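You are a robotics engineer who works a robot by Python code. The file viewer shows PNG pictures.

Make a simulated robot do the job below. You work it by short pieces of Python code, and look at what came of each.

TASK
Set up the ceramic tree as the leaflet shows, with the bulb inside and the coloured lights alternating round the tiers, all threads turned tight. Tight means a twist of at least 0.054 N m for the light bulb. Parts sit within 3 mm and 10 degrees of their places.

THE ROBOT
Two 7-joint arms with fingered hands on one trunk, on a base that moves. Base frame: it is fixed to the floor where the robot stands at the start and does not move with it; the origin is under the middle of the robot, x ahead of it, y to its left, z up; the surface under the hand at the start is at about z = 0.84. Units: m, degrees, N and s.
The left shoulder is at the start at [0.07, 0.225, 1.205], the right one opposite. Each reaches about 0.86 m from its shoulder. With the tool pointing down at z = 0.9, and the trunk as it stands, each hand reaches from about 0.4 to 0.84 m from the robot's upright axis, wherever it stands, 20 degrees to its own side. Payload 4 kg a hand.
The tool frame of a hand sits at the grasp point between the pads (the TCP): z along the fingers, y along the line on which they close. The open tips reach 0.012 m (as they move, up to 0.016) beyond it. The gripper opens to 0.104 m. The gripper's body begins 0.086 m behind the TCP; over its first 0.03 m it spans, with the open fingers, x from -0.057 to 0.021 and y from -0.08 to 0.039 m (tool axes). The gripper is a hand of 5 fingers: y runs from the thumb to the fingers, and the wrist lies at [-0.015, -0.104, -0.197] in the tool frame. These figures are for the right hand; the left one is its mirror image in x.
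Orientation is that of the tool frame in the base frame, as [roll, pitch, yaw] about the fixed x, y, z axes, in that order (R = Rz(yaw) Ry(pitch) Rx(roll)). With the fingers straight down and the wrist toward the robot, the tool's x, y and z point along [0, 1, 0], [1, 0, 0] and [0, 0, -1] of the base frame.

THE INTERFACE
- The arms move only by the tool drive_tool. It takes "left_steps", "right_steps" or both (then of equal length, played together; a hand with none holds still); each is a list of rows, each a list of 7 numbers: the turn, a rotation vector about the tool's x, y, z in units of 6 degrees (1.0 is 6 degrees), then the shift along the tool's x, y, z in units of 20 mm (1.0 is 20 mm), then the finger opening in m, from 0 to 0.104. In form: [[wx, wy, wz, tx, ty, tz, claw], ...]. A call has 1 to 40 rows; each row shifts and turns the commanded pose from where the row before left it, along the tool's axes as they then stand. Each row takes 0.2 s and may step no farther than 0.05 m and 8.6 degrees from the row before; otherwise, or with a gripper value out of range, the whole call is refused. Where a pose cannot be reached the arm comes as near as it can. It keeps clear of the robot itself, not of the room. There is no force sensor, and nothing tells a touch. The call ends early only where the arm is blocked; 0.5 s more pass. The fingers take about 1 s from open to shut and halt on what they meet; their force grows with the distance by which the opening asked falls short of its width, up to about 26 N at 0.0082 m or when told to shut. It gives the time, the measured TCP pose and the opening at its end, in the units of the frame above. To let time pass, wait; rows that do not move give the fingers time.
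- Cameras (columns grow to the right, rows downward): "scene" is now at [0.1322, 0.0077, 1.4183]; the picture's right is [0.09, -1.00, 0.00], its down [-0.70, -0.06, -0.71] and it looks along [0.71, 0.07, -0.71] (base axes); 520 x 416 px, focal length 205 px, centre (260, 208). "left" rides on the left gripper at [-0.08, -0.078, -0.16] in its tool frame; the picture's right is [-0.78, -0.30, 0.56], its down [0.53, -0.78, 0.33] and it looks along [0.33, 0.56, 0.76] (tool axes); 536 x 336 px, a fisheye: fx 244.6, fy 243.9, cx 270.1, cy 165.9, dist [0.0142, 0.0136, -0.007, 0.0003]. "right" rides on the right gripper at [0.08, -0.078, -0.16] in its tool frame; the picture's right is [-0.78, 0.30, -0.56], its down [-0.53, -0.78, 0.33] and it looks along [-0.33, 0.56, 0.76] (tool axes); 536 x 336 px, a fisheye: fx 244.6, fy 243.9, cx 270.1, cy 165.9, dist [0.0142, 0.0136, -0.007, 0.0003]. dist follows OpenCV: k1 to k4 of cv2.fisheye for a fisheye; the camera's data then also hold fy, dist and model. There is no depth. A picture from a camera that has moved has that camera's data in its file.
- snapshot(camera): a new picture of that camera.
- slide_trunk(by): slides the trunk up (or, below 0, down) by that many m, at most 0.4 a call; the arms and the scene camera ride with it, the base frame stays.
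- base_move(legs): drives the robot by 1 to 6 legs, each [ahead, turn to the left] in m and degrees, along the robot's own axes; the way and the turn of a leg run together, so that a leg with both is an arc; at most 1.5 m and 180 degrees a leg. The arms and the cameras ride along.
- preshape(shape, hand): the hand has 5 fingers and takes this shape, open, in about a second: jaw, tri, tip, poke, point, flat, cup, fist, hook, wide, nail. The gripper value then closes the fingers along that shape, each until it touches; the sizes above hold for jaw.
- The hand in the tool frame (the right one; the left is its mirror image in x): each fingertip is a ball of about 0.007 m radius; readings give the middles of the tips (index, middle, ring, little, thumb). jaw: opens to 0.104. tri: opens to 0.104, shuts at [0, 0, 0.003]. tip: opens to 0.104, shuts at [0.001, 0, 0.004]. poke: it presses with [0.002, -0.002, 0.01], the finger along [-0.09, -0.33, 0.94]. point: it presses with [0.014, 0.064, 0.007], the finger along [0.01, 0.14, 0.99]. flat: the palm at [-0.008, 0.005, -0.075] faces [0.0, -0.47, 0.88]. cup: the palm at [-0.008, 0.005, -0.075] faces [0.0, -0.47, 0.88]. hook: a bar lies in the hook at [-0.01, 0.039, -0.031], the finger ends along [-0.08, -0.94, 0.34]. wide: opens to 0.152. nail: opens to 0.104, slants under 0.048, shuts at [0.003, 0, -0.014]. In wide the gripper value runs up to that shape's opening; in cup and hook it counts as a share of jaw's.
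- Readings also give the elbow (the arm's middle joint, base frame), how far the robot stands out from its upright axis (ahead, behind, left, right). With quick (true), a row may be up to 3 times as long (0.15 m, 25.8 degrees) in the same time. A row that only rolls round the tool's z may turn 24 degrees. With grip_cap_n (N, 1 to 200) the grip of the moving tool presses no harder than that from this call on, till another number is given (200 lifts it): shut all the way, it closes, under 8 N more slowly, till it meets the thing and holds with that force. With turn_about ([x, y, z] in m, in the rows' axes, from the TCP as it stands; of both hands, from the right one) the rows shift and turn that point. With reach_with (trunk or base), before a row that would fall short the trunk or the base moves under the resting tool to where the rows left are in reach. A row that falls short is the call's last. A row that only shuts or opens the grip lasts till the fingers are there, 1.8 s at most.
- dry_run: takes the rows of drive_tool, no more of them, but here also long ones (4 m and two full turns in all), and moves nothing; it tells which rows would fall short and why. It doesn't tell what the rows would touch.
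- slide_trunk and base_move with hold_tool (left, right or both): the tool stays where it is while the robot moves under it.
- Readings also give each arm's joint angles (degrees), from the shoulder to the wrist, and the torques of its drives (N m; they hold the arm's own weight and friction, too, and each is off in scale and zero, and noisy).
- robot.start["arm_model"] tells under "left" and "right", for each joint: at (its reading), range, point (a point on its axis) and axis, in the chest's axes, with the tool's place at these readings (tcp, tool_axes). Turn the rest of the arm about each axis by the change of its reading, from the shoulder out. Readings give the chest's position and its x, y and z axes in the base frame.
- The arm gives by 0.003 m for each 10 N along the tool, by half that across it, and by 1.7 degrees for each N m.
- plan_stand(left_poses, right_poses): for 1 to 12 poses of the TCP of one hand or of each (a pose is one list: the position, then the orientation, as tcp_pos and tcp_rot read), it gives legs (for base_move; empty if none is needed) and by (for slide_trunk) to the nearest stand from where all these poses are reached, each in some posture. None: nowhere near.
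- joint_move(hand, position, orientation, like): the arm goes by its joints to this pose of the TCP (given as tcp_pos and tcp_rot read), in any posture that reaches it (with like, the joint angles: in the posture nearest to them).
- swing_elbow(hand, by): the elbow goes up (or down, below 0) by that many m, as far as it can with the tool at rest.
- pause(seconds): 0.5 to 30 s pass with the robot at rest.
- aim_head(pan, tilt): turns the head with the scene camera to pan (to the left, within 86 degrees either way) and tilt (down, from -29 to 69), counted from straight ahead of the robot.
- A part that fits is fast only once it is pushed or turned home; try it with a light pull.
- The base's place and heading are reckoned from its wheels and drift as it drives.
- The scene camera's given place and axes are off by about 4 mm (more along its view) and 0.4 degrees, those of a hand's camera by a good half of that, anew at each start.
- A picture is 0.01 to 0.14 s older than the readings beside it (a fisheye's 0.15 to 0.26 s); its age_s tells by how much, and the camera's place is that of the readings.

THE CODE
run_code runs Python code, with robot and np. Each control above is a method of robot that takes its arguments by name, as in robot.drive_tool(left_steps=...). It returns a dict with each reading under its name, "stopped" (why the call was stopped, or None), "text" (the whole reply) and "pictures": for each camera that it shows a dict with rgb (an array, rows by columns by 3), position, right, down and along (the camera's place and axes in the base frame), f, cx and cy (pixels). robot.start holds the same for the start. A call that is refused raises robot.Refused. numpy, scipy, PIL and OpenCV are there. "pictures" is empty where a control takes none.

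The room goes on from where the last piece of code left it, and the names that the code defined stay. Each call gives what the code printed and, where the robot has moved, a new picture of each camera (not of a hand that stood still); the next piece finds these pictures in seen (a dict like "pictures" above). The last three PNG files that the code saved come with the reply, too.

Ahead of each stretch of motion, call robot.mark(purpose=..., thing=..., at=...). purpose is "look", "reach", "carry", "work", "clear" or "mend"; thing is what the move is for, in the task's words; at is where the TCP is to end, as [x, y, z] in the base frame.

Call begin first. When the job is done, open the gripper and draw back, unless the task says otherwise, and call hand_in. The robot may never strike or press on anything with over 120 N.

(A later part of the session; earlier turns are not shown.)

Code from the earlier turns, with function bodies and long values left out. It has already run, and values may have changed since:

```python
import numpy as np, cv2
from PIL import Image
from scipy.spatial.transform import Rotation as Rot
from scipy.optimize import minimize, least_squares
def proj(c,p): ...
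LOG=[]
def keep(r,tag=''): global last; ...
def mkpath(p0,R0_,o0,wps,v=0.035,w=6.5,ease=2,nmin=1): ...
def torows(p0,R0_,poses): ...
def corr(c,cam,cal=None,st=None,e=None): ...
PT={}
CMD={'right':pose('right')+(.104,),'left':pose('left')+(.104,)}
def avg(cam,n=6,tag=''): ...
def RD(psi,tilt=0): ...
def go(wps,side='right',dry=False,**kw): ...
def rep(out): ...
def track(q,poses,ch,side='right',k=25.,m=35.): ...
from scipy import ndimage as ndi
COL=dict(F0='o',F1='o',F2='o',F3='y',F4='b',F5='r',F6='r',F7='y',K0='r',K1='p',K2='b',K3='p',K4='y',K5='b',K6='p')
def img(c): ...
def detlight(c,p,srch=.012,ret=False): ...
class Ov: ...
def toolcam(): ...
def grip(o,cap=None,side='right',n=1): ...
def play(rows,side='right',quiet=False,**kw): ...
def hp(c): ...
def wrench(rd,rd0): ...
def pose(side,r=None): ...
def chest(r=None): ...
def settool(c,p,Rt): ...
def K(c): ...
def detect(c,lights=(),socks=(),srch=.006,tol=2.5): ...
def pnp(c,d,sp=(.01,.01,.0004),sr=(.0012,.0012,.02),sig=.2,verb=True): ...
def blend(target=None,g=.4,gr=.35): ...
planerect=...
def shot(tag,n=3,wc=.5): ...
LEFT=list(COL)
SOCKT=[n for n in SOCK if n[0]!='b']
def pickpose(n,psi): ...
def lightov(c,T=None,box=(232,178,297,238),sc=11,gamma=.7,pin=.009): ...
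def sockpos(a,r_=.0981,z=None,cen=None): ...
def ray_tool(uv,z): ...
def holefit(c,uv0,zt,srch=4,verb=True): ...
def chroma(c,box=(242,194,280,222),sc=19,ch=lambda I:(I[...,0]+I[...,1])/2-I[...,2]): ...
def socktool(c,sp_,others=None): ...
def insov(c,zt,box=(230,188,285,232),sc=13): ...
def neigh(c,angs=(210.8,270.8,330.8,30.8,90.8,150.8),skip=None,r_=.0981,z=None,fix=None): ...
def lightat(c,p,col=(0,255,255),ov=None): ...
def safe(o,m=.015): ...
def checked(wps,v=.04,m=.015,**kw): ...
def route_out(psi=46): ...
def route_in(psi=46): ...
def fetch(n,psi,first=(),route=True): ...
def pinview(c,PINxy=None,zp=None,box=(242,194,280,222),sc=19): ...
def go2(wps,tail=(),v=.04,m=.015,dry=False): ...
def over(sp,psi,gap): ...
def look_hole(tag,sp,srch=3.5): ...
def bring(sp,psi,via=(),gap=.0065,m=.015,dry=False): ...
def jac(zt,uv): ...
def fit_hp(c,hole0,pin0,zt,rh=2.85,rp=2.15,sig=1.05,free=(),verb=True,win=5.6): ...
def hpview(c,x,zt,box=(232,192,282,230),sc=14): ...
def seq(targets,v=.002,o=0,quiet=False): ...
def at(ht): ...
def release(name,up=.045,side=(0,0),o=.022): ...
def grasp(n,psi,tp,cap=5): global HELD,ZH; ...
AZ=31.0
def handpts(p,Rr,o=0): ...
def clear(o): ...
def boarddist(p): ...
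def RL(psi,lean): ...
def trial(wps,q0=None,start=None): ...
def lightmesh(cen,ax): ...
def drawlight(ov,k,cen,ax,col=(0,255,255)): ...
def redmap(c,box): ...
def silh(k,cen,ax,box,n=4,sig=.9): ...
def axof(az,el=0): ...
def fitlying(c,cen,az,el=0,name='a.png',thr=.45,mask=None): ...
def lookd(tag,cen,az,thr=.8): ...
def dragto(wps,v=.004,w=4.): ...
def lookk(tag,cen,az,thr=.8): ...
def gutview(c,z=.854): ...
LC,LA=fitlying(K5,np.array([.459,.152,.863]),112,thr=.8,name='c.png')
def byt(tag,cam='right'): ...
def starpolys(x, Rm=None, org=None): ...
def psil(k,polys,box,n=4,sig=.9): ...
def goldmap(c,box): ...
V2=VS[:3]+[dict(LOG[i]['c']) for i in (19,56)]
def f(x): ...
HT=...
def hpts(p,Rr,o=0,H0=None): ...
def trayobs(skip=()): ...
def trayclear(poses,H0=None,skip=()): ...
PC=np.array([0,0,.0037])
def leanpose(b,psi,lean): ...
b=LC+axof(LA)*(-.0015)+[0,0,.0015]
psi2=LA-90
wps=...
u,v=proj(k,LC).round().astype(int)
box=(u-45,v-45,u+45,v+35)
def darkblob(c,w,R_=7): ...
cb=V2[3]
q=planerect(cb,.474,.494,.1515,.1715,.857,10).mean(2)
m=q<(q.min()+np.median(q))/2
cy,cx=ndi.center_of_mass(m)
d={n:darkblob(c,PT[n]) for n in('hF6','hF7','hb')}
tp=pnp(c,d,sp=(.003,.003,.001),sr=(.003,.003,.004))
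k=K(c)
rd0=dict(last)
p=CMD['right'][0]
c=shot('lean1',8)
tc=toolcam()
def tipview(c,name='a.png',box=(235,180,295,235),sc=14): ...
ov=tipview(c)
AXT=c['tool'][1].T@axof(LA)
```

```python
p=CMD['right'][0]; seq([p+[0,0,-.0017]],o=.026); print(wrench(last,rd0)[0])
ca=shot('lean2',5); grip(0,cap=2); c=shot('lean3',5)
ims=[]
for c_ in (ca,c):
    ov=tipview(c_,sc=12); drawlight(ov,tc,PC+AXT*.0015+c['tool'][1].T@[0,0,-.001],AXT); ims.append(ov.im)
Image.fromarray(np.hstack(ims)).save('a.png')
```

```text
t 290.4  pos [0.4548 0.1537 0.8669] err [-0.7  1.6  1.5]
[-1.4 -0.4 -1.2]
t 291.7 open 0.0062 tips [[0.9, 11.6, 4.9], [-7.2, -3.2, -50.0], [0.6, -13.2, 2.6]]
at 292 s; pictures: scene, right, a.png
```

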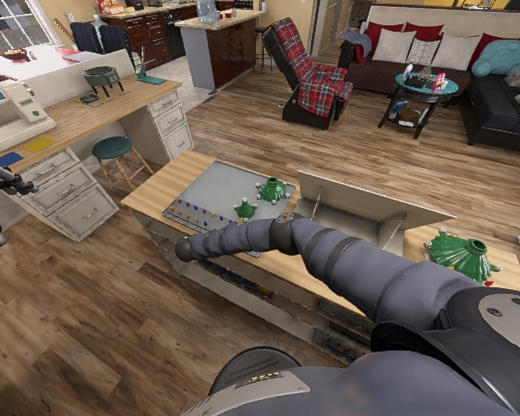

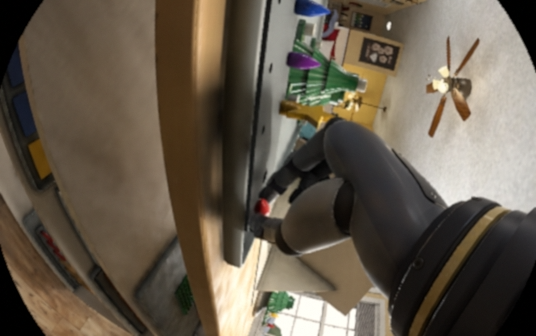

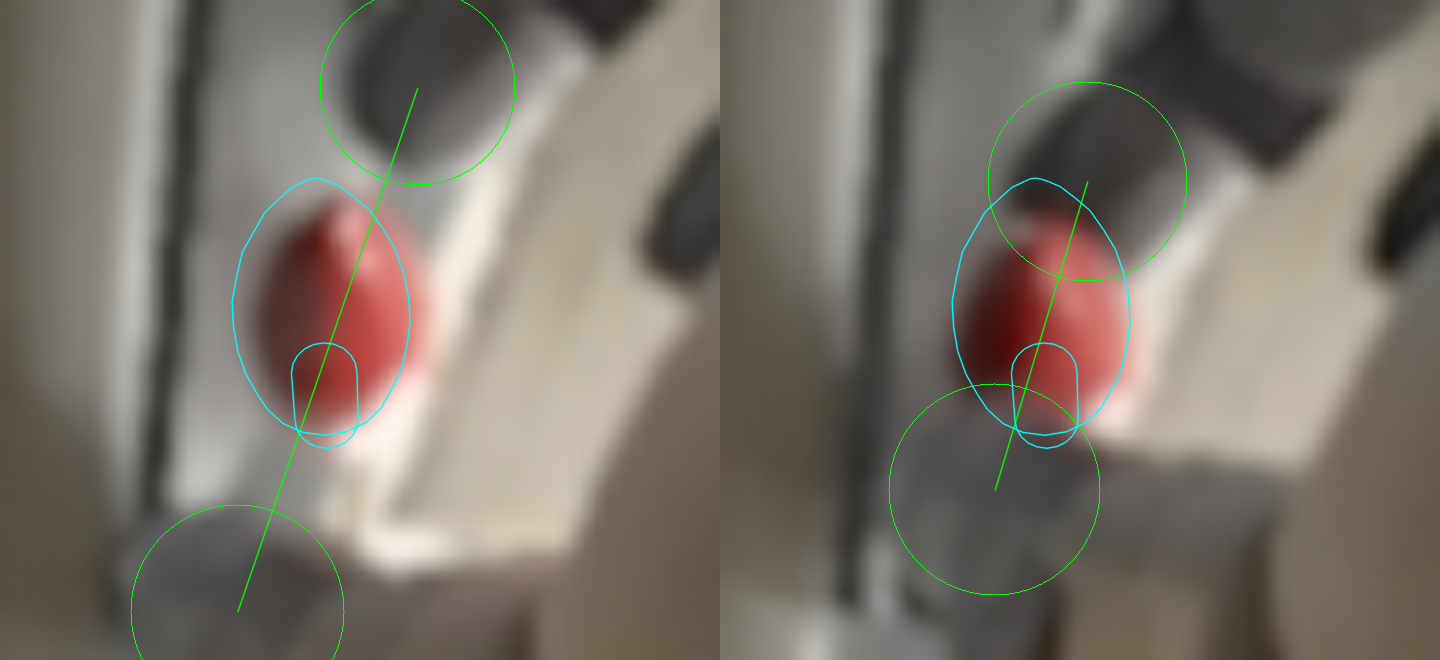

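```python
p,Rr,_=CMD['right']; hb=PT['hb']
wps=[(p+[0,0,.012],RL(psi2,53),0),leanpose([.468,.153,.888],psi2,20)+(0,),leanpose(hb+[-.001,0,.026],psi2,-31)+(0,)]
poses=mkpath(p,Rr,0,wps,.012,w=8.,ease=1.5); rows=torows(p,Rr,poses); txt=robot.dry_run(right_steps=rows)['text'][:60]; print(len(rows),txt); assert txt.startswith('every row')
trayclear(poses,HT); print(rep(track(last['right_joint angles'],poses,chest(),k=0)))
robot.mark(purpose='mend',thing='red light',at=[float(x) for x in hb+[0,0,.012]])
r=keep(robot.drive_tool(right_steps=rows)); CMD['right']=poses[-1]; print(r['time'],r['stopped'],r['right_opening'],(pose('right')[0]-poses[-1][0])*1e3,r['right_joint angles'])
c=shot('up0',6); ov=tipview(c); drawlight(ov,tc,PC+AXT*.0015,AXT); ov.hc(K(c),hb,.0055); Image.fromarray(np.hstack([ov.im,Ov(c,(235,180,295,235),14,gamma=.6).im])).save('a.png')
```

```text
13 every row is in reach
right fingertips at the last pose, as 
   nearest thing 11 mm (0, (np.int64(3), np.int64(25))) lowest knuckle 0.8613 cam [0.416 0.118 1.065]
elb 42 fore 62 wr 140 cam 182 hand 137 | err 0 49:64 -6:45 -106:-87 55:107 6:34 -114:-53 72:121 step 9
294.8 None 0.0046 [-0.9568  1.5254 -1.8715] [41.8, 44.2, -78.3, 106.7, 6.5, -53.5, 114.7]
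at 295 s; pictures: scene, right, a.png
```

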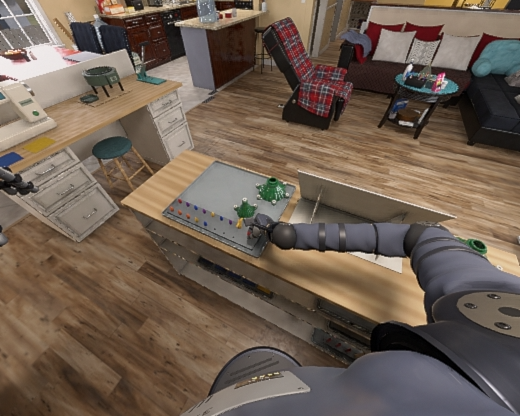

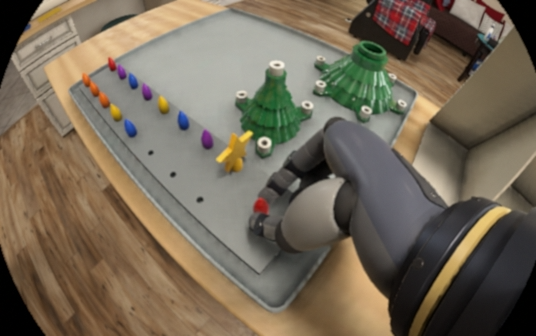

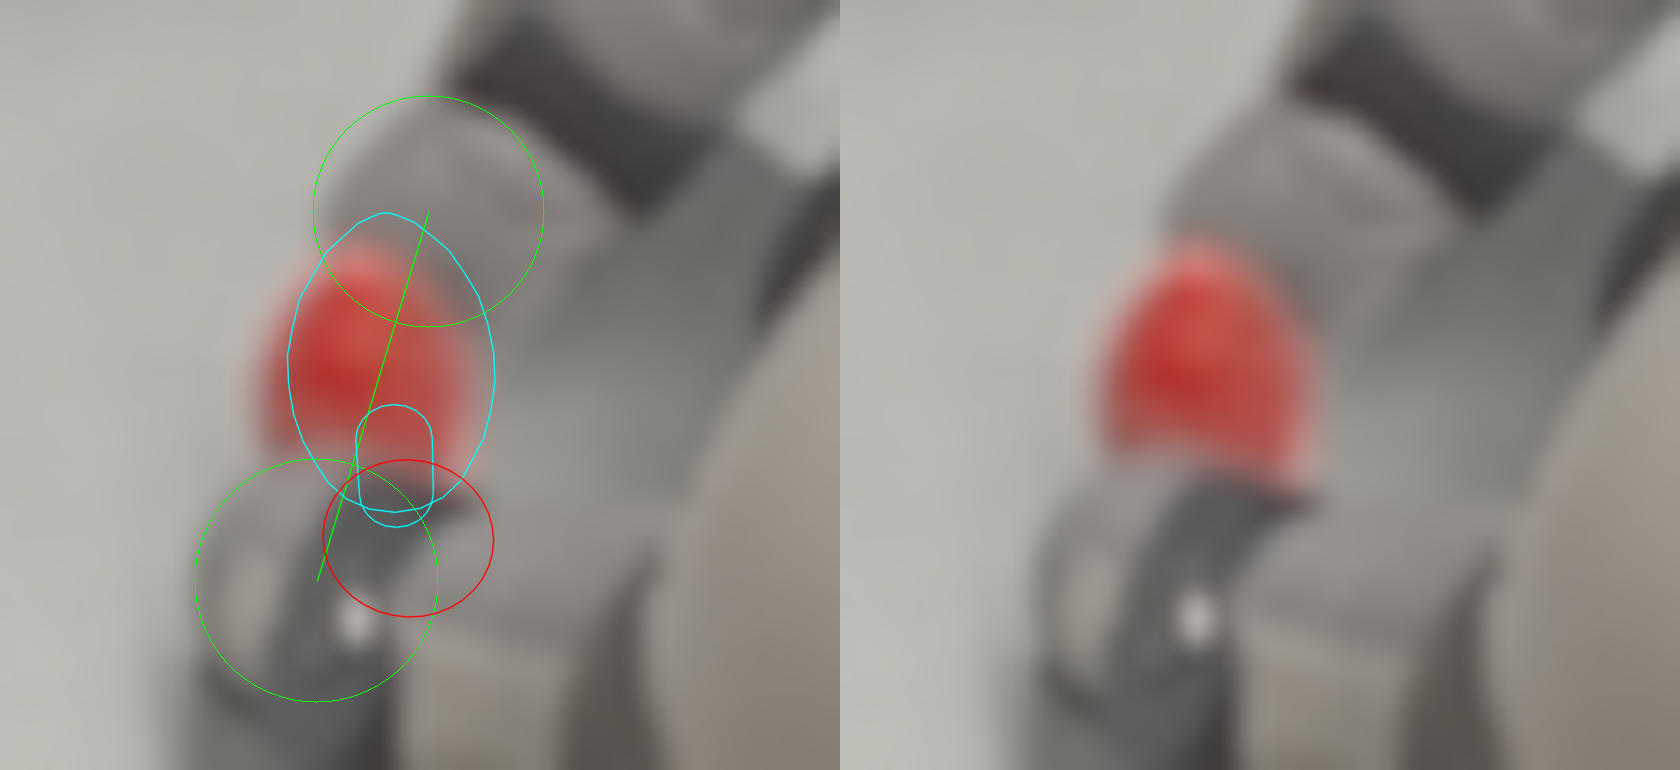

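```python
U0=c; S=avg('scene',8,'up0'); tp=pnp(c,detect(c,LEFT,SOCKT),sp=(.003,.003,.001)); settool(c,*tp)
print({k:round(v*1e3) for k,v in clear(track(last['right_joint angles'],[CMD['right']],chest(),k=0)[0]).items()},last['right_elbow'])
BEL=PC+AXT*.0015+np.array([-1.2,-.8,4.6])*1e-3; w=tp[0]+tp[1]@BEL; ax=tp[1]@AXT; print('belly',w,'axis',ax,'pin end - hole',((w-ax*.0178-hb)*1e3).round(1))
ks=corr(S,'scene'); off=[]
for n in LEFT:
    q=detlight(ks,PT[n],.008)
    if q is not None: off.append(q-proj(ks,PT[n]))
print(np.round(off,1)); ks=dict(ks); o_=np.median(off,0); ks['cx']=ks['cx']+o_[0]; ks['cy']=ks['cy']+o_[1]
box=(236,215,270,249); ov=Ov(S,box,22,gamma=.7); drawlight(ov,ks,w,ax); ov.hc(ks,hb,.0055); Image.fromarray(np.hstack([ov.im,Ov(S,box,22,gamma=.7).im])).save('a.png'); print(last['time'])
```

```text
pnp n 15 d mm [ 1.2 -0.3  0.1] deg [-0.07 -0.03 -0.07] rms px 0.1
{'up': 69, 'elb': 54, 'fore': 74, 'wr': 140, 'cam': 182, 'hand': 137} [0.5088, -0.2729, 1.1234]
belly [0.4826 0.1635 0.8784] axis [-0.0264  0.0677  0.9974] pin end - hole [-1.1  1.3  3.7]
[[-0.9 -0.1]
 [-0.8 -0.1]
 [-0.6 -0.1]
 [-0.8 -0. ]
 [-0.6 -0. ]
 [-0.7  0. ]
 [-0.7  0.1]
 [-0.7  0. ]
 [-0.8  0.2]
 [-0.7 -0. ]
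 [-0.7 -0. ]
 [-0.7  0. ]]
294.8
at 295 s; pictures: a.png
```

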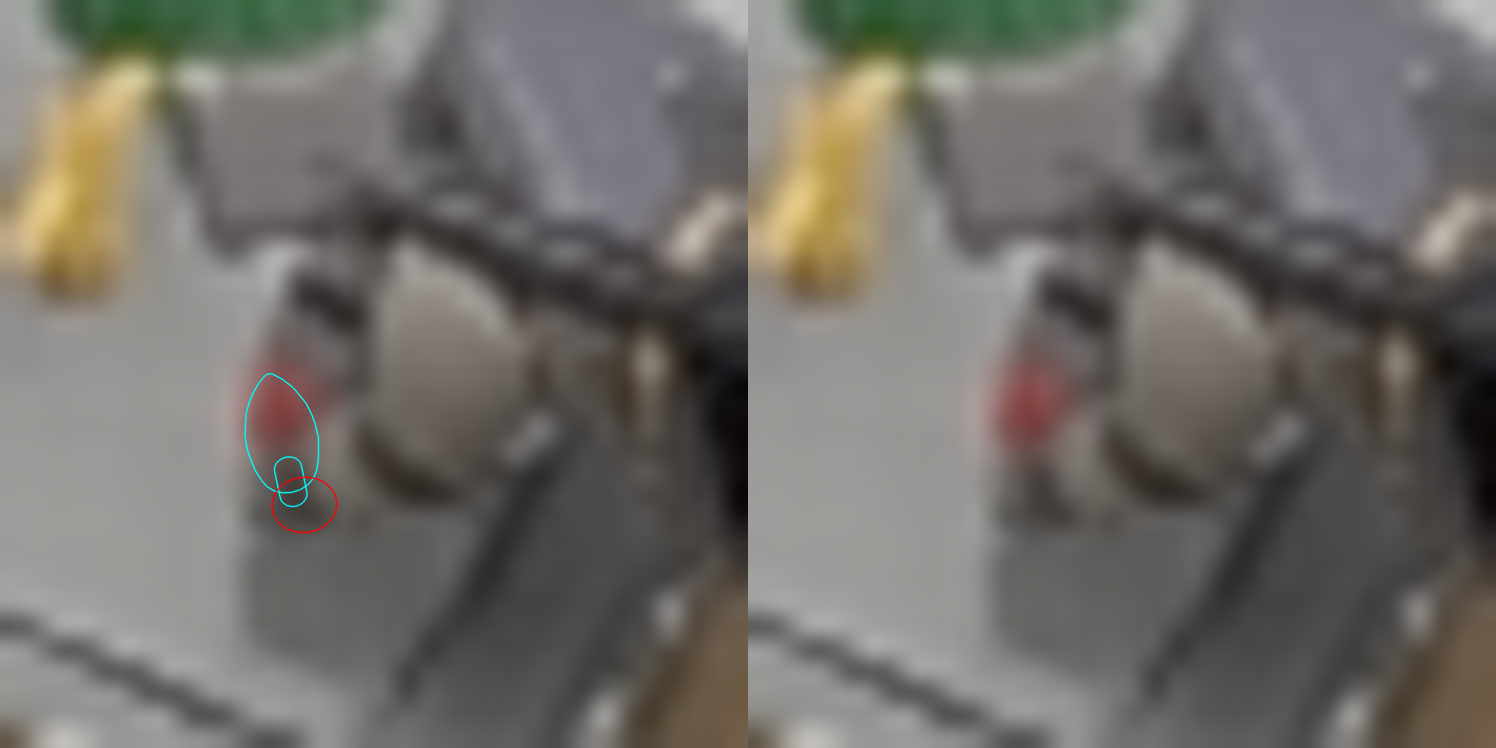

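```python
p,Rr,_=CMD['right']; rd0=dict(last); b0=p+Rr@BEL; Rg=RL(psi2,-34.5); d_=np.r_[(hb-w)[:2],0]
poses=mkpath(p,Rr,0,[(b0+d_+[0,0,-.001]-Rg@BEL,Rg,0),(b0+d_+[0,0,-.013]-Rg@BEL,Rg,0)],.004,ease=0)
r=keep(robot.drive_tool(right_steps=torows(p,Rr,poses))); CMD['right']=poses[-1]; print(r['time'],r['stopped'],r['right_opening'],(pose('right')[0]-poses[-1][0])*1e3,wrench(last,rd0)[0])
c=shot('up1',6); tp=pnp(c,detect(c,LEFT,SOCKT),sp=(.003,.003,.001)); settool(c,*tp); w=tp[0]+tp[1]@BEL; ax=tp[1]@AXT; print('belly',w,'axis',ax,'pin end - hole',((w-ax*.0178-hb)*1e3).round(1))
ims=[]
for c_ in (U0,c):
    ov=tipview(c_,sc=12); drawlight(ov,tc,BEL,AXT); ov.hc(K(c_),hb,.0055); ims.append(ov.im)
Image.fromarray(np.hstack(ims)).save('a.png')
```

```text
295.8 None 0.0046 [-0.8608  1.2092 -1.9552] [-0.3 -0.5  0.2]
pnp n 13 d mm [1.7 0.5 1.8] deg [-0.08 -0.06 -0.15] rms px 0.14
belly [0.4849 0.1613 0.8666] axis [-0.0083  0.0096  0.9999] pin end - hole [ 0.9  0.2 -8.2]
at 296 s; pictures: scene, right, a.png
```

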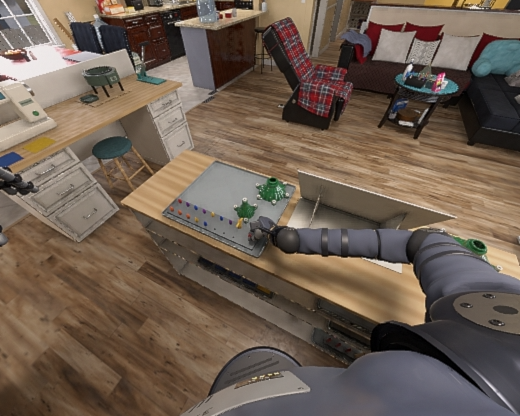

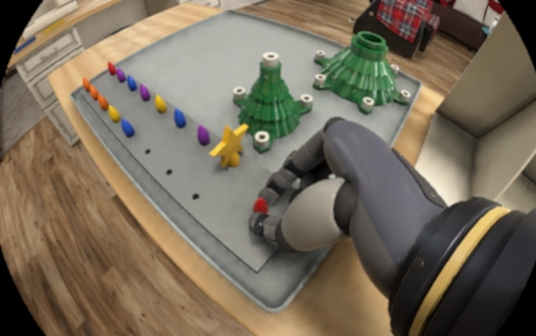

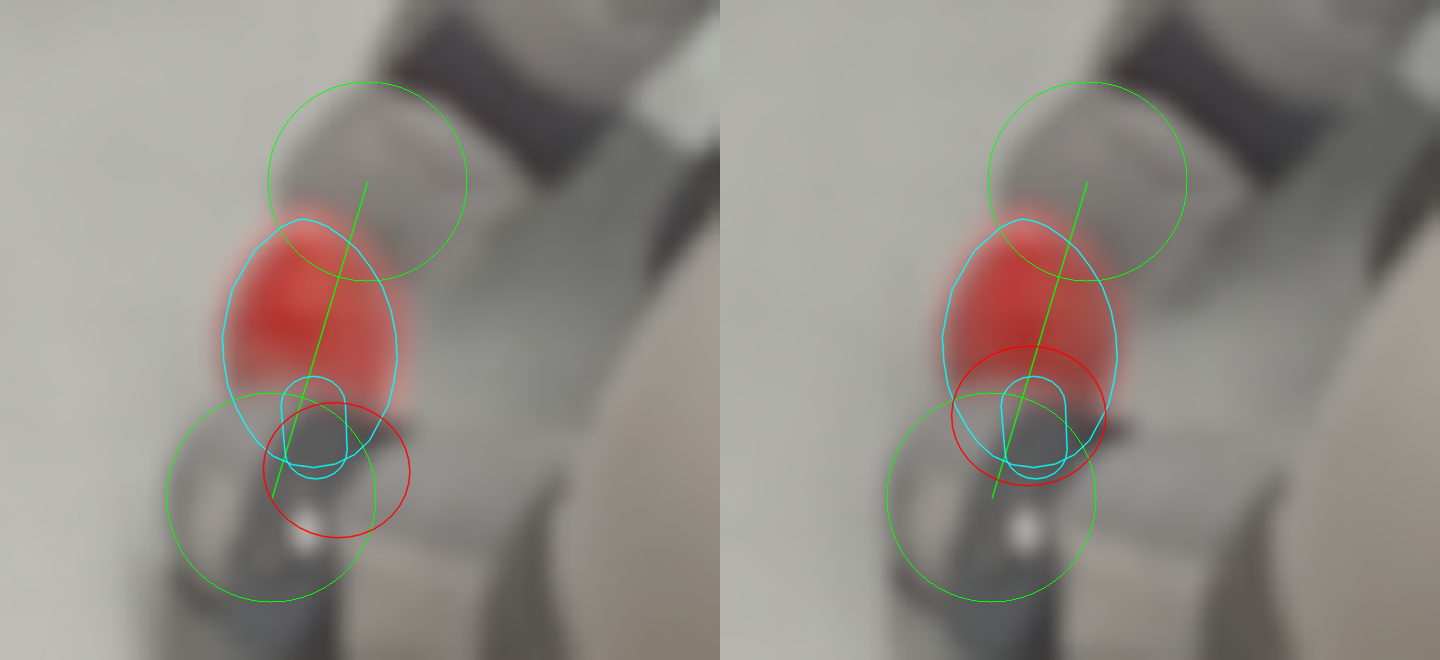

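```python
U1=c; seq([CMD['right'][0]+[-.0006,-.0002,-.0022]],v=.0012); print(wrench(last,rd0)[0],last['right_opening'])
c=shot('up2',6); tp=pnp(c,detect(c,LEFT,SOCKT),sp=(.003,.003,.001)); settool(c,*tp); w=tp[0]+tp[1]@BEL; ax=tp[1]@AXT; print('belly',w,'axis',ax,'pin end - hole',((w-ax*.0178-hb)*1e3).round(1))
ims=[]
for c_ in (U1,c):
    ov=tipview(c_,sc=12); drawlight(ov,tc,BEL,AXT); ov.hc(K(c_),hb,.0055); ims.append(ov.im)
Image.fromarray(np.hstack(ims)).save('a.png')
```

```text
t 296.7  pos [0.4838 0.1564 0.8706] err [-1.2  0.3 -0.2]
[-0.2  0.4 -1. ] 0.0046
pnp n 13 d mm [ 1.7  1.  -0.7] deg [-0.05 -0.05  0.02] rms px 0.15
belly [0.4834 0.1609 0.8631] axis [-0.007   0.0096  0.9999] pin end - hole [ -0.6  -0.3 -11.6]
at 297 s; pictures: scene, a.png
```

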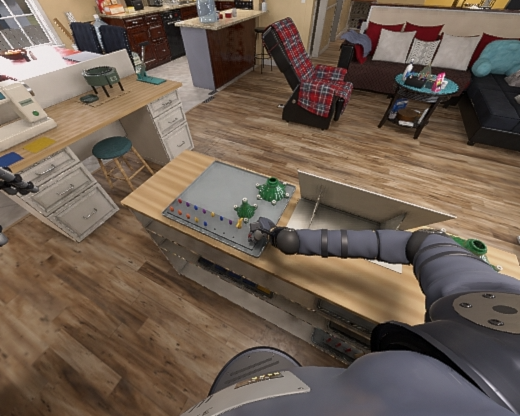

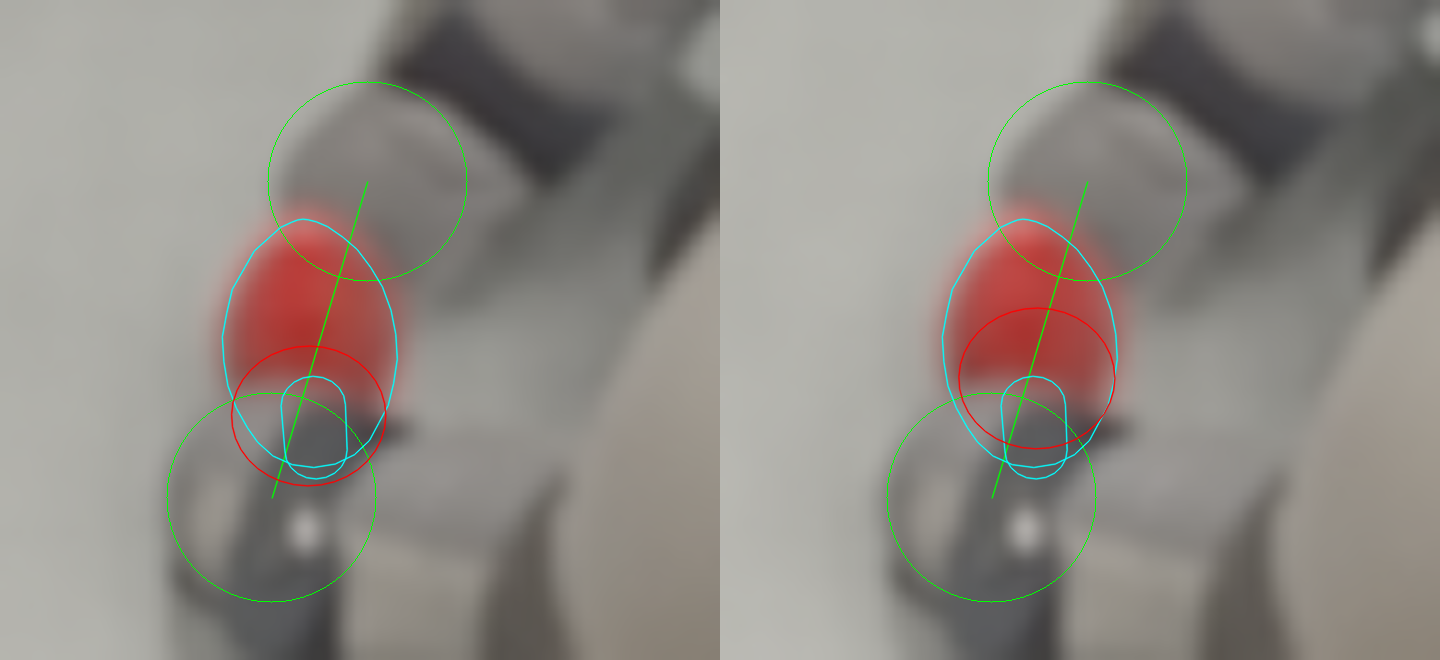

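```python
grip(.024,n=2); c=shot('up3',8); tp=pnp(c,detect(c,LEFT,SOCKT),sp=(.003,.003,.001)); settool(c,*tp); U3=c
ov=tipview(c,sc=14); drawlight(ov,K(c),hb+[0,0,.0088],np.array([0,0,1.])); ov.hc(K(c),hb,.0055); Image.fromarray(np.hstack([ov.im,Ov(c,(235,180,295,235),14,gamma=.6).im])).save('a.png')
```

```text
t 298.0 open 0.025 tips [[-0.4, 19.8, 3.6], [-8.1, -3.5, -47.0], [0.4, -19.1, 2.2]] 
pnp n 13 d mm [ 1.5  1.1 -0.6] deg [-0.05 -0.07 -0.  ] rms px 0.15
at 298 s; pictures: scene, right, a.png
```

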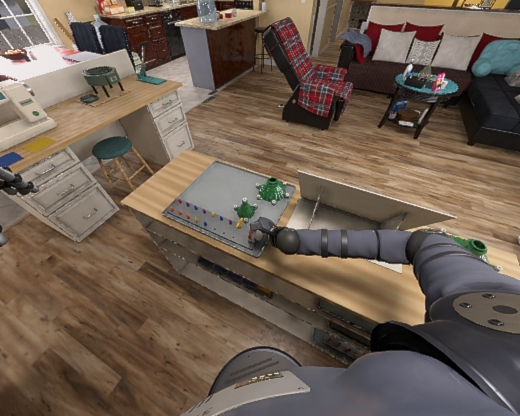

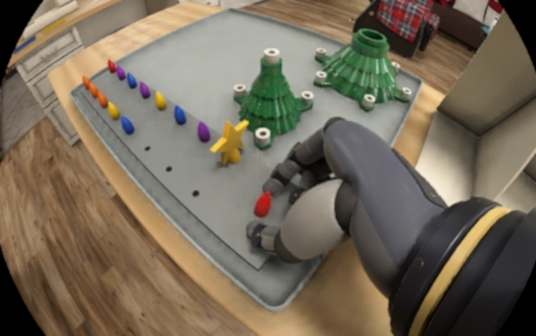

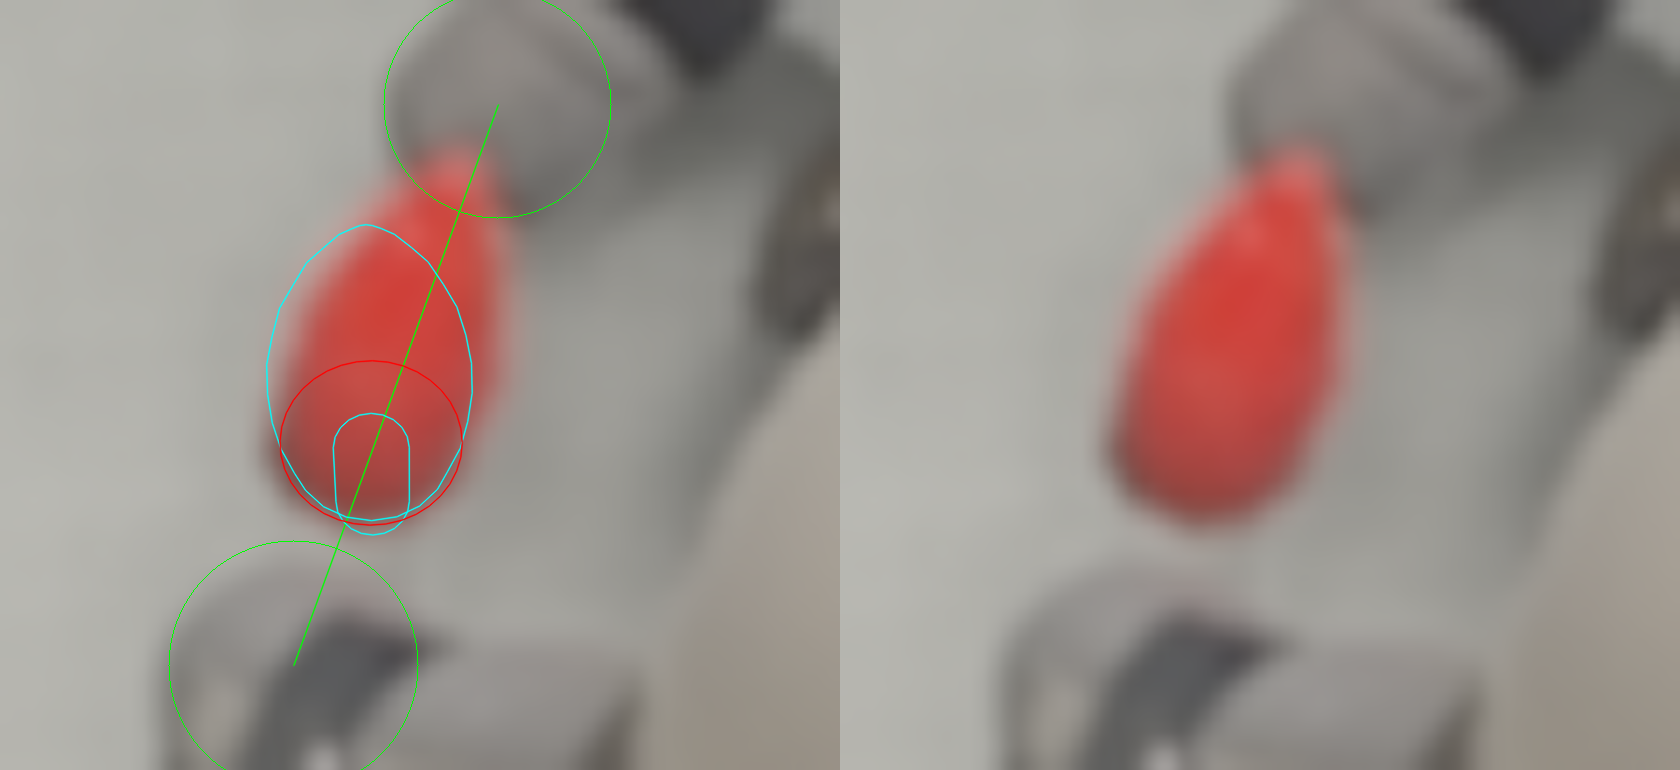

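```python
def fitpose(cs_,x0,name='a.png',thr=.55,prior=(1.,1.,1.),masks=None):
    """x: shoulder centre (mm), axis slopes"""
    ks_=[K(c_) for c_ in cs_]; un=lambda x:(lambda a:(x[:3]*1e-3+a*.0095,a))(np.r_[x[3:5],1]/np.linalg.norm(np.r_[x[3:5],1])); bs=[]
    for k in ks_:
        u,v=proj(k,un(x0)[0]).round().astype(int); bs.append((u-24,v-24,u+24,v+24))
    Ys=[np.clip(redmap(c_,b)/thr,0,1) for c_,b in zip(cs_,bs)]
    f=lambda x:np.concatenate([(psil(k,[lightmesh(*un(x))[1]*1.],b)-Y).ravel() for k,b,Y in zip(ks_,bs,Ys)]+[(x[:3]-x0[:3])/prior])
    st=np.array([.3,.3,.3,.02,.02]); s=least_squares(f,x0,jac=lambda x:np.stack([(f(x+e)-f(x-e))/2/e.sum() for e in np.diag(st)],1),x_scale=st,max_nfev=30); ims=[]
    for c_,k,b in zip(cs_,ks_,bs): ov=Ov(c_,b,13,gamma=.7); drawlight(ov,k,*un(s.x)); ims.append(ov.im)
    Image.fromarray(np.hstack(ims)).save(name); cen,ax=un(s.x); print('shoulder',s.x[:3].round(1),'tilt',np.degrees(np.arccos(ax[2])).round(1),'toward',np.degrees(np.arctan2(ax[1],ax[0])).round()); return s.x,cen,ax
x1,cen,ax=fitpose([U3],np.r_[hb*1e3-[0,0,.7],.2,.05],thr=.8,prior=(.3,.3,.1))
def alignR(ax,psi):
    v=np.cross([0,0,1.],ax); return Rot.from_rotvec(v/np.linalg.norm(v)*np.arccos(ax[2])).as_matrix()@RD(psi)
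p,Rr,_=CMD['right']; Rg=alignR(ax,35)
wps=[(p+[0,0,.028],RL(psi2,-30),.03),(cen+ax*.05,Rg,.03)]
poses=mkpath(p,Rr,.024,wps,.02); trayclear(poses,HT); print(rep(track(last['right_joint angles'],poses,chest(),k=0))); trayclear([(cen+ax*.05,Rg,.104)]); trayclear([(cen+ax*.005,Rg,.02)])
print(rep(track(last['right_joint angles'],poses+[(cen+ax*.005,Rg,.02)],chest(),k=0)))
```

```text
shoulder [483.9 161.  856.3] tilt 18.0 toward -1.0
   nearest thing 28 mm (7, (np.int64(1), np.int64(28))) lowest knuckle 0.8683 cam [0.446 0.182 1.099]
elb 41 fore 61 wr 77 cam 176 hand 101 | err 0 39:62 39:45 -85:-77 97:109 3:48 -64:-49 77:117 step 10
   nearest thing 10 mm (0, (np.int64(0), np.int64(28))) lowest knuckle 0.8864 cam [0.446 0.182 1.099]
   nearest thing 8 mm (0, (np.int64(2), np.int64(29))) lowest knuckle 0.8541 cam [0.432 0.182 1.057]
elb 41 fore 61 wr 77 cam 176 hand 101 | err 0 39:62 37:45 -86:-77 94:109 3:48 -64:-49 77:117 step 10
at 298 s; pictures: a.png
```

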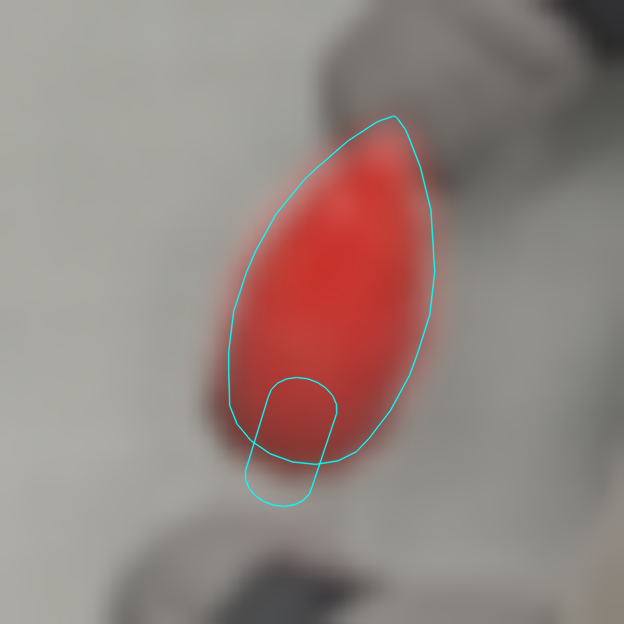

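```python
LOFF=np.array([-.0006,.001,.0047]); PT['R']=np.r_[hb[:2],.8673]; COL['R']='r'
pg,Rg=pickpose('R',12); robot.mark(purpose='mend',thing='red light',at=[float(x) for x in pg])
blend(tp,.6,.4); p,Rr,_=CMD['right']
wps=[(p+[0,0,.026],RL(psi2,-30),.03),(pg+[0,0,.04],Rg,.05)]
trayclear(mkpath(p,Rr,.024,wps,.02),HT); trayclear([(pg+[0,0,.04],Rg,.104)]); trayclear([(pg,Rg,.022)])
checked(wps,v=.02)
r=keep(robot.preshape(shape='tri',hand='right')); CMD['right']=CMD['right'][:2]+(.104,)
p,Rr,_=CMD['right']; poses=[(p+[0,0,-.016*s],Rr,.022) for s in(.1,.3,.6,.85,1,1)]
r=keep(robot.drive_tool(right_steps=torows(p,Rr,poses))); CMD['right']=poses[-1]; print(r['time'],r['right_opening'],r['right_joint angles'])
c=shot('preR',6); tp=pnp(c,detect(c,LEFT,SOCKT),sp=(.01,.01,.0005)); settool(c,*tp); print((tp[1].T@(PT['R']-tp[0])*1e3).round(1))
x1,cen,ax=fitpose([U3,c],x1,thr=.8,prior=(.5,.5,.3))
```

```text
nearest thing 30 mm (0, (np.int64(1), np.int64(29))) lowest knuckle 0.8668 cam [0.39  0.225 1.072]
   nearest thing 29 mm (0, (np.int64(0), np.int64(28))) lowest knuckle 0.9010 cam [0.39  0.225 1.072]
   nearest thing 19 mm (0, (np.int64(2), np.int64(29))) lowest knuckle 0.8610 cam [0.39  0.225 1.032]
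9 rows every row is in reach | elb 47 fore 67 wr 134 cam 178 hand 127 | err 0 39:55 27:45 -81:-77 100:109 3:22 -96:-49 103:117 step 8
t 300.1 stopped None pos [0.4801 0.1618 0.9128] err mm [-2.9  0.5  0.8] deg [-0.   0.1  0.3] open 0.0493 q [55.4, 27.0, -82.5, 100.3, 22.4, -95.9, 103.4]
302.7 0.0223 [54.1, 26.5, -83.1, 98.5, 21.0, -94.1, 103.7]
pnp n 14 d mm [ 1.1  0.1 -0.1] deg [ 0.01 -0.05 -0.01] rms px 0.08
[-0.9  0.9 29.2]
shoulder [483.5 161.1 856.1] tilt 19.5 toward 1.0
at 303 s; pictures: scene, right, a.png
```

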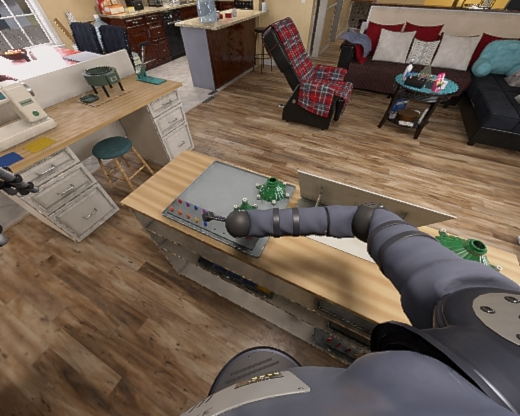

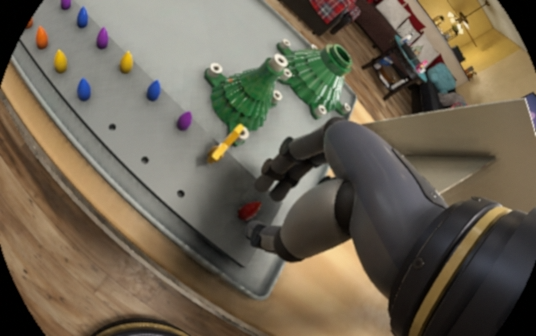

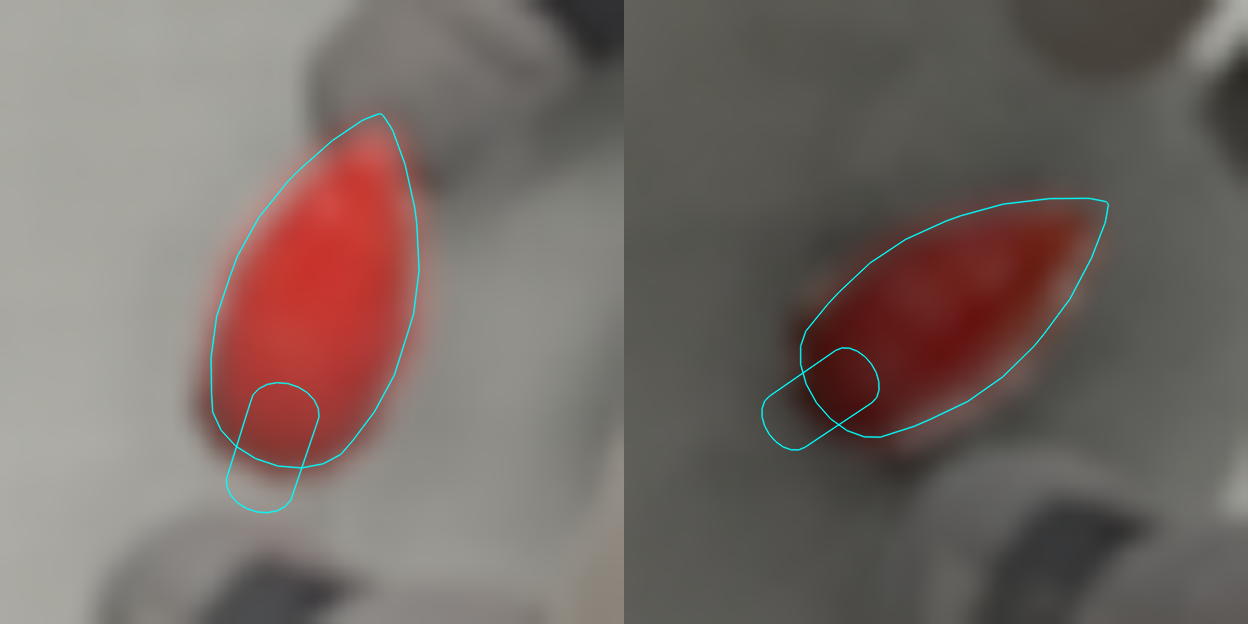

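```python
e=tp[1].T@(PT['R']-tp[0]); p,Rr,_=CMD['right']
go([(p+Rr@(e-LOFF)*[.5,.5,1],Rr,.022)],v=.01); c0=shot('openR',4); tp=pnp(c0,detect(c0,LEFT,SOCKT),sp=(.01,.01,.0005)); settool(c0,*tp); e=tp[1].T@(PT['R']-tp[0]); print((e*1e3).round(1))
if np.abs(e-LOFF).max()<.0018:
    grip(0,cap=7); c1=shot('closedR',6); tp=pnp(c1,detect(c1,LEFT,SOCKT),sp=(.01,.01,.0005)); settool(c1,*tp); e2=tp[1].T@(PT['R']-tp[0]); print((e2*1e3).round(1))
else: c1=c0
ims=[]
for c_,w_ in ((c0,PT['R']),(c1,PT['R']),(LOG[78]['c'],None)):
    ov=Ov(c_,(238,185,288,225),11,gamma=.55)
    if w_ is not None: drawlight(ov,K(c_),w_-[0,0,.0015],np.array([0,0,1.]))
    ims.append(ov.im)
Image.fromarray(np.hstack(ims)).save('a.png')
```

```text
t 304.0 stopped None pos [0.4815 0.1606 0.8718] err mm [-1.5 -0.6  0.3] deg [0.1 0.1 0.3] open 0.022 q [52.0, 25.7, -83.9, 95.4, 18.9, -91.2, 104.3]
pnp n 11 d mm [ 0.8 -0.3  0.3] deg [ 0.01 -0.03 -0.01] rms px 0.12
[-0.1  1.3  4.7]
t 305.5 open 0.0056 tips [[9.9, 9.9, 4.1], [-9.2, 8.3, 2.8], [0.4, -9.0, 3.0]] 
pnp n 11 d mm [ 1.2 -0.1 -0.4] deg [-0.   -0.05 -0.02] rms px 0.17
[-0.1  0.9  4. ]
at 306 s; pictures: scene, right, a.png
```

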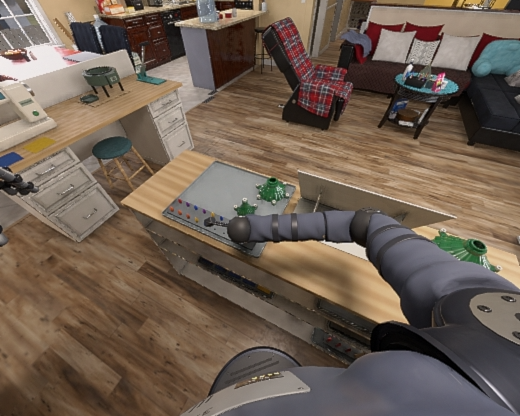

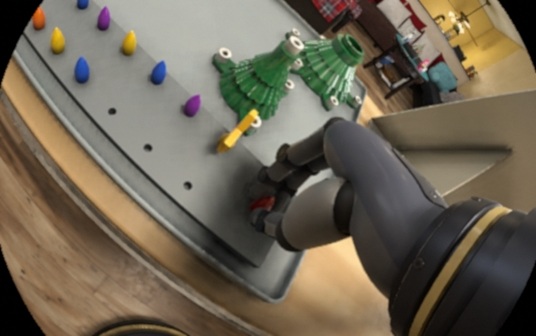

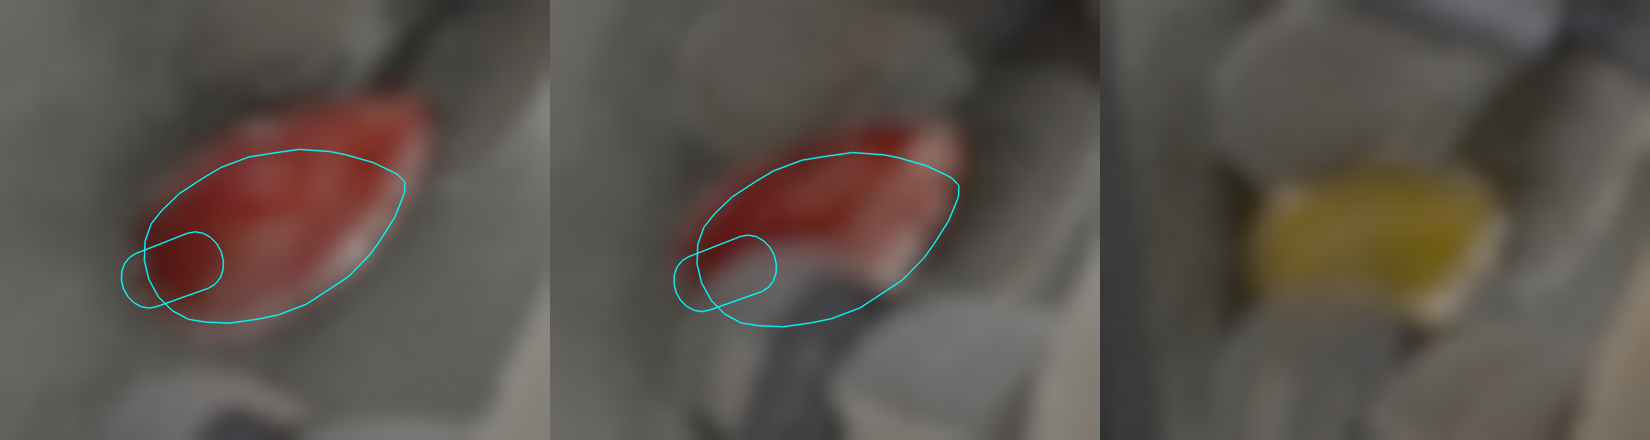

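```python
play([[0,0,0,0,-.0013/.02,0,0]]*2,grip_cap_n=1.5)
def showR(c_):
    ov=Ov(c_,(238,185,288,225),11,gamma=.55); drawlight(ov,K(c_),PT['R']-[0,0,.0015],np.array([0,0,1.])); return ov.im
c2=shot('straightR',6); tp=pnp(c2,detect(c2,LEFT,SOCKT),sp=(.01,.01,.0005)); settool(c2,*tp); e2=tp[1].T@(PT['R']-tp[0]); print((e2*1e3).round(1),(np.array(last['right_fingertips'])[[0,1,4]]*1e3).round(1))
Image.fromarray(np.hstack([showR(c1),showR(c2),ims[2]])).save('a.png')
```

```text
t 306.4  pos [0.4787 0.1615 0.8719] err [-1.7  0.9  0.4] [0.1 0.  0.3] open 0.004 tq [13.32, -0.71, 3.96, 3.28, -0.39, -0.02, 0.05]
pnp n 12 d mm [ 1.9 -0.9 -0.7] deg [-0.02 -0.03 -0.06] rms px 0.14
[-0.3  2.4  4.2] [[  9.9   9.9   4.1]
 [ -9.2   9.1   4.5]
 [ -0.4 -10.1   3.2]]
at 306 s; pictures: scene, a.png
```

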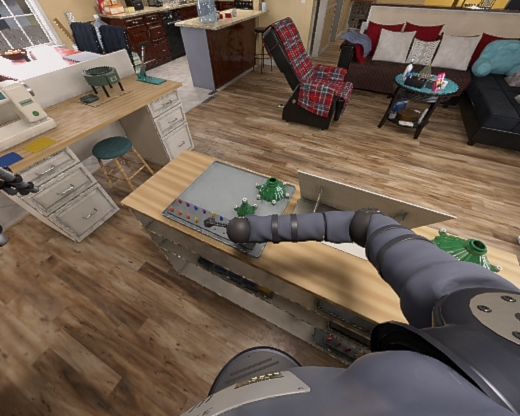

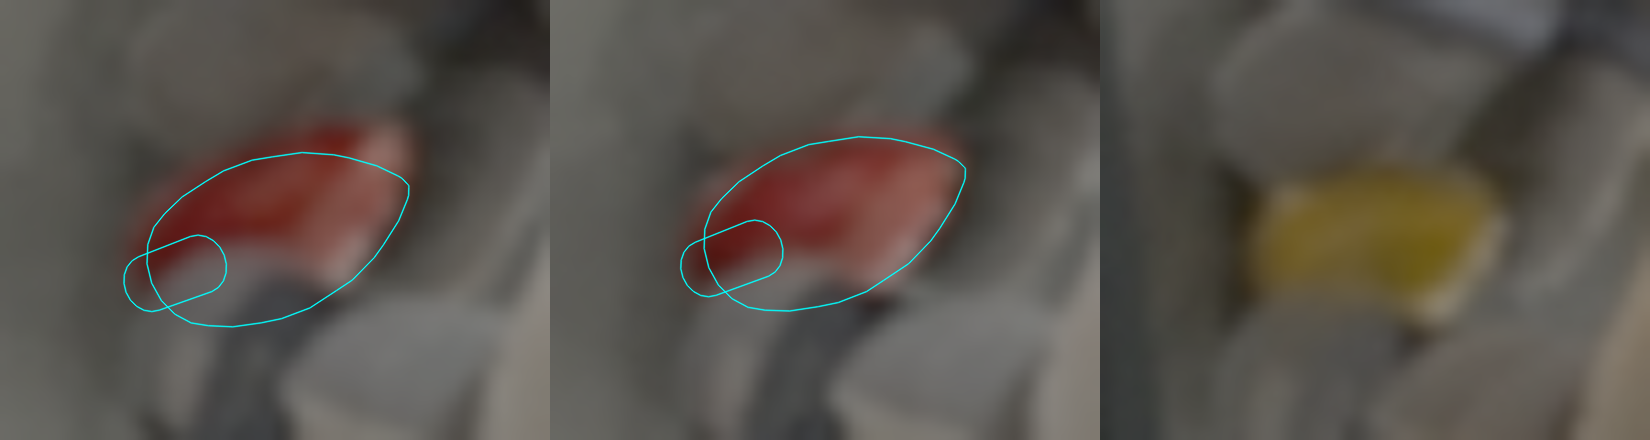

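```python
DEST=sockpos(AZ+60)+[0,0,.015]; robot.mark(purpose='carry',thing='red light',at=[float(x) for x in DEST])
play([[0,0,0,0,-.0009/.02,0,0]],grip_cap_n=3)
go([(CMD['right'][0]+[0,0,.034],CMD['right'][1],0)],v=.013); c2=shot('liftR',8); print((np.array(last['right_fingertips'])[[0,1,4]]*1e3).round(1))
HELD=np.array([-.0003,.0025]); ZH=.0042
ims=[]
for c_ in (c2,LOG[79]['c']):
    ov=Ov(c_,(238,185,288,225),14,gamma=.55); drawlight(ov,tc,np.r_[HELD,ZH+.0015],np.array([0,0,-1.])); ims.append(ov.im)
Image.fromarray(np.hstack(ims)).save('a.png'); Image.fromarray(pinview(c2)).save('b.png')
```

```text
t 307.1  pos [0.4794 0.1604 0.8716] err [-0.2 -0.   0.1] [0.  0.  0.3] open 0.0038 tq [13.17, -1.88, 3.69, 3.2, -0.32, 0.2, 0.02]
t 308.4 stopped None pos [0.4791 0.161  0.9068] err mm [-0.5  0.6  1.3] deg [0.1 0.1 0.3] open 0.0038 q [54.6, 26.6, -82.6, 100.0, 21.5, -95.6, 103.7]
[[  9.1  10.4   4.1]
 [ -8.1   7.2   3.9]
 [ -0.4 -10.1   3.2]]
at 308 s; pictures: scene, right, a.png, b.png
```

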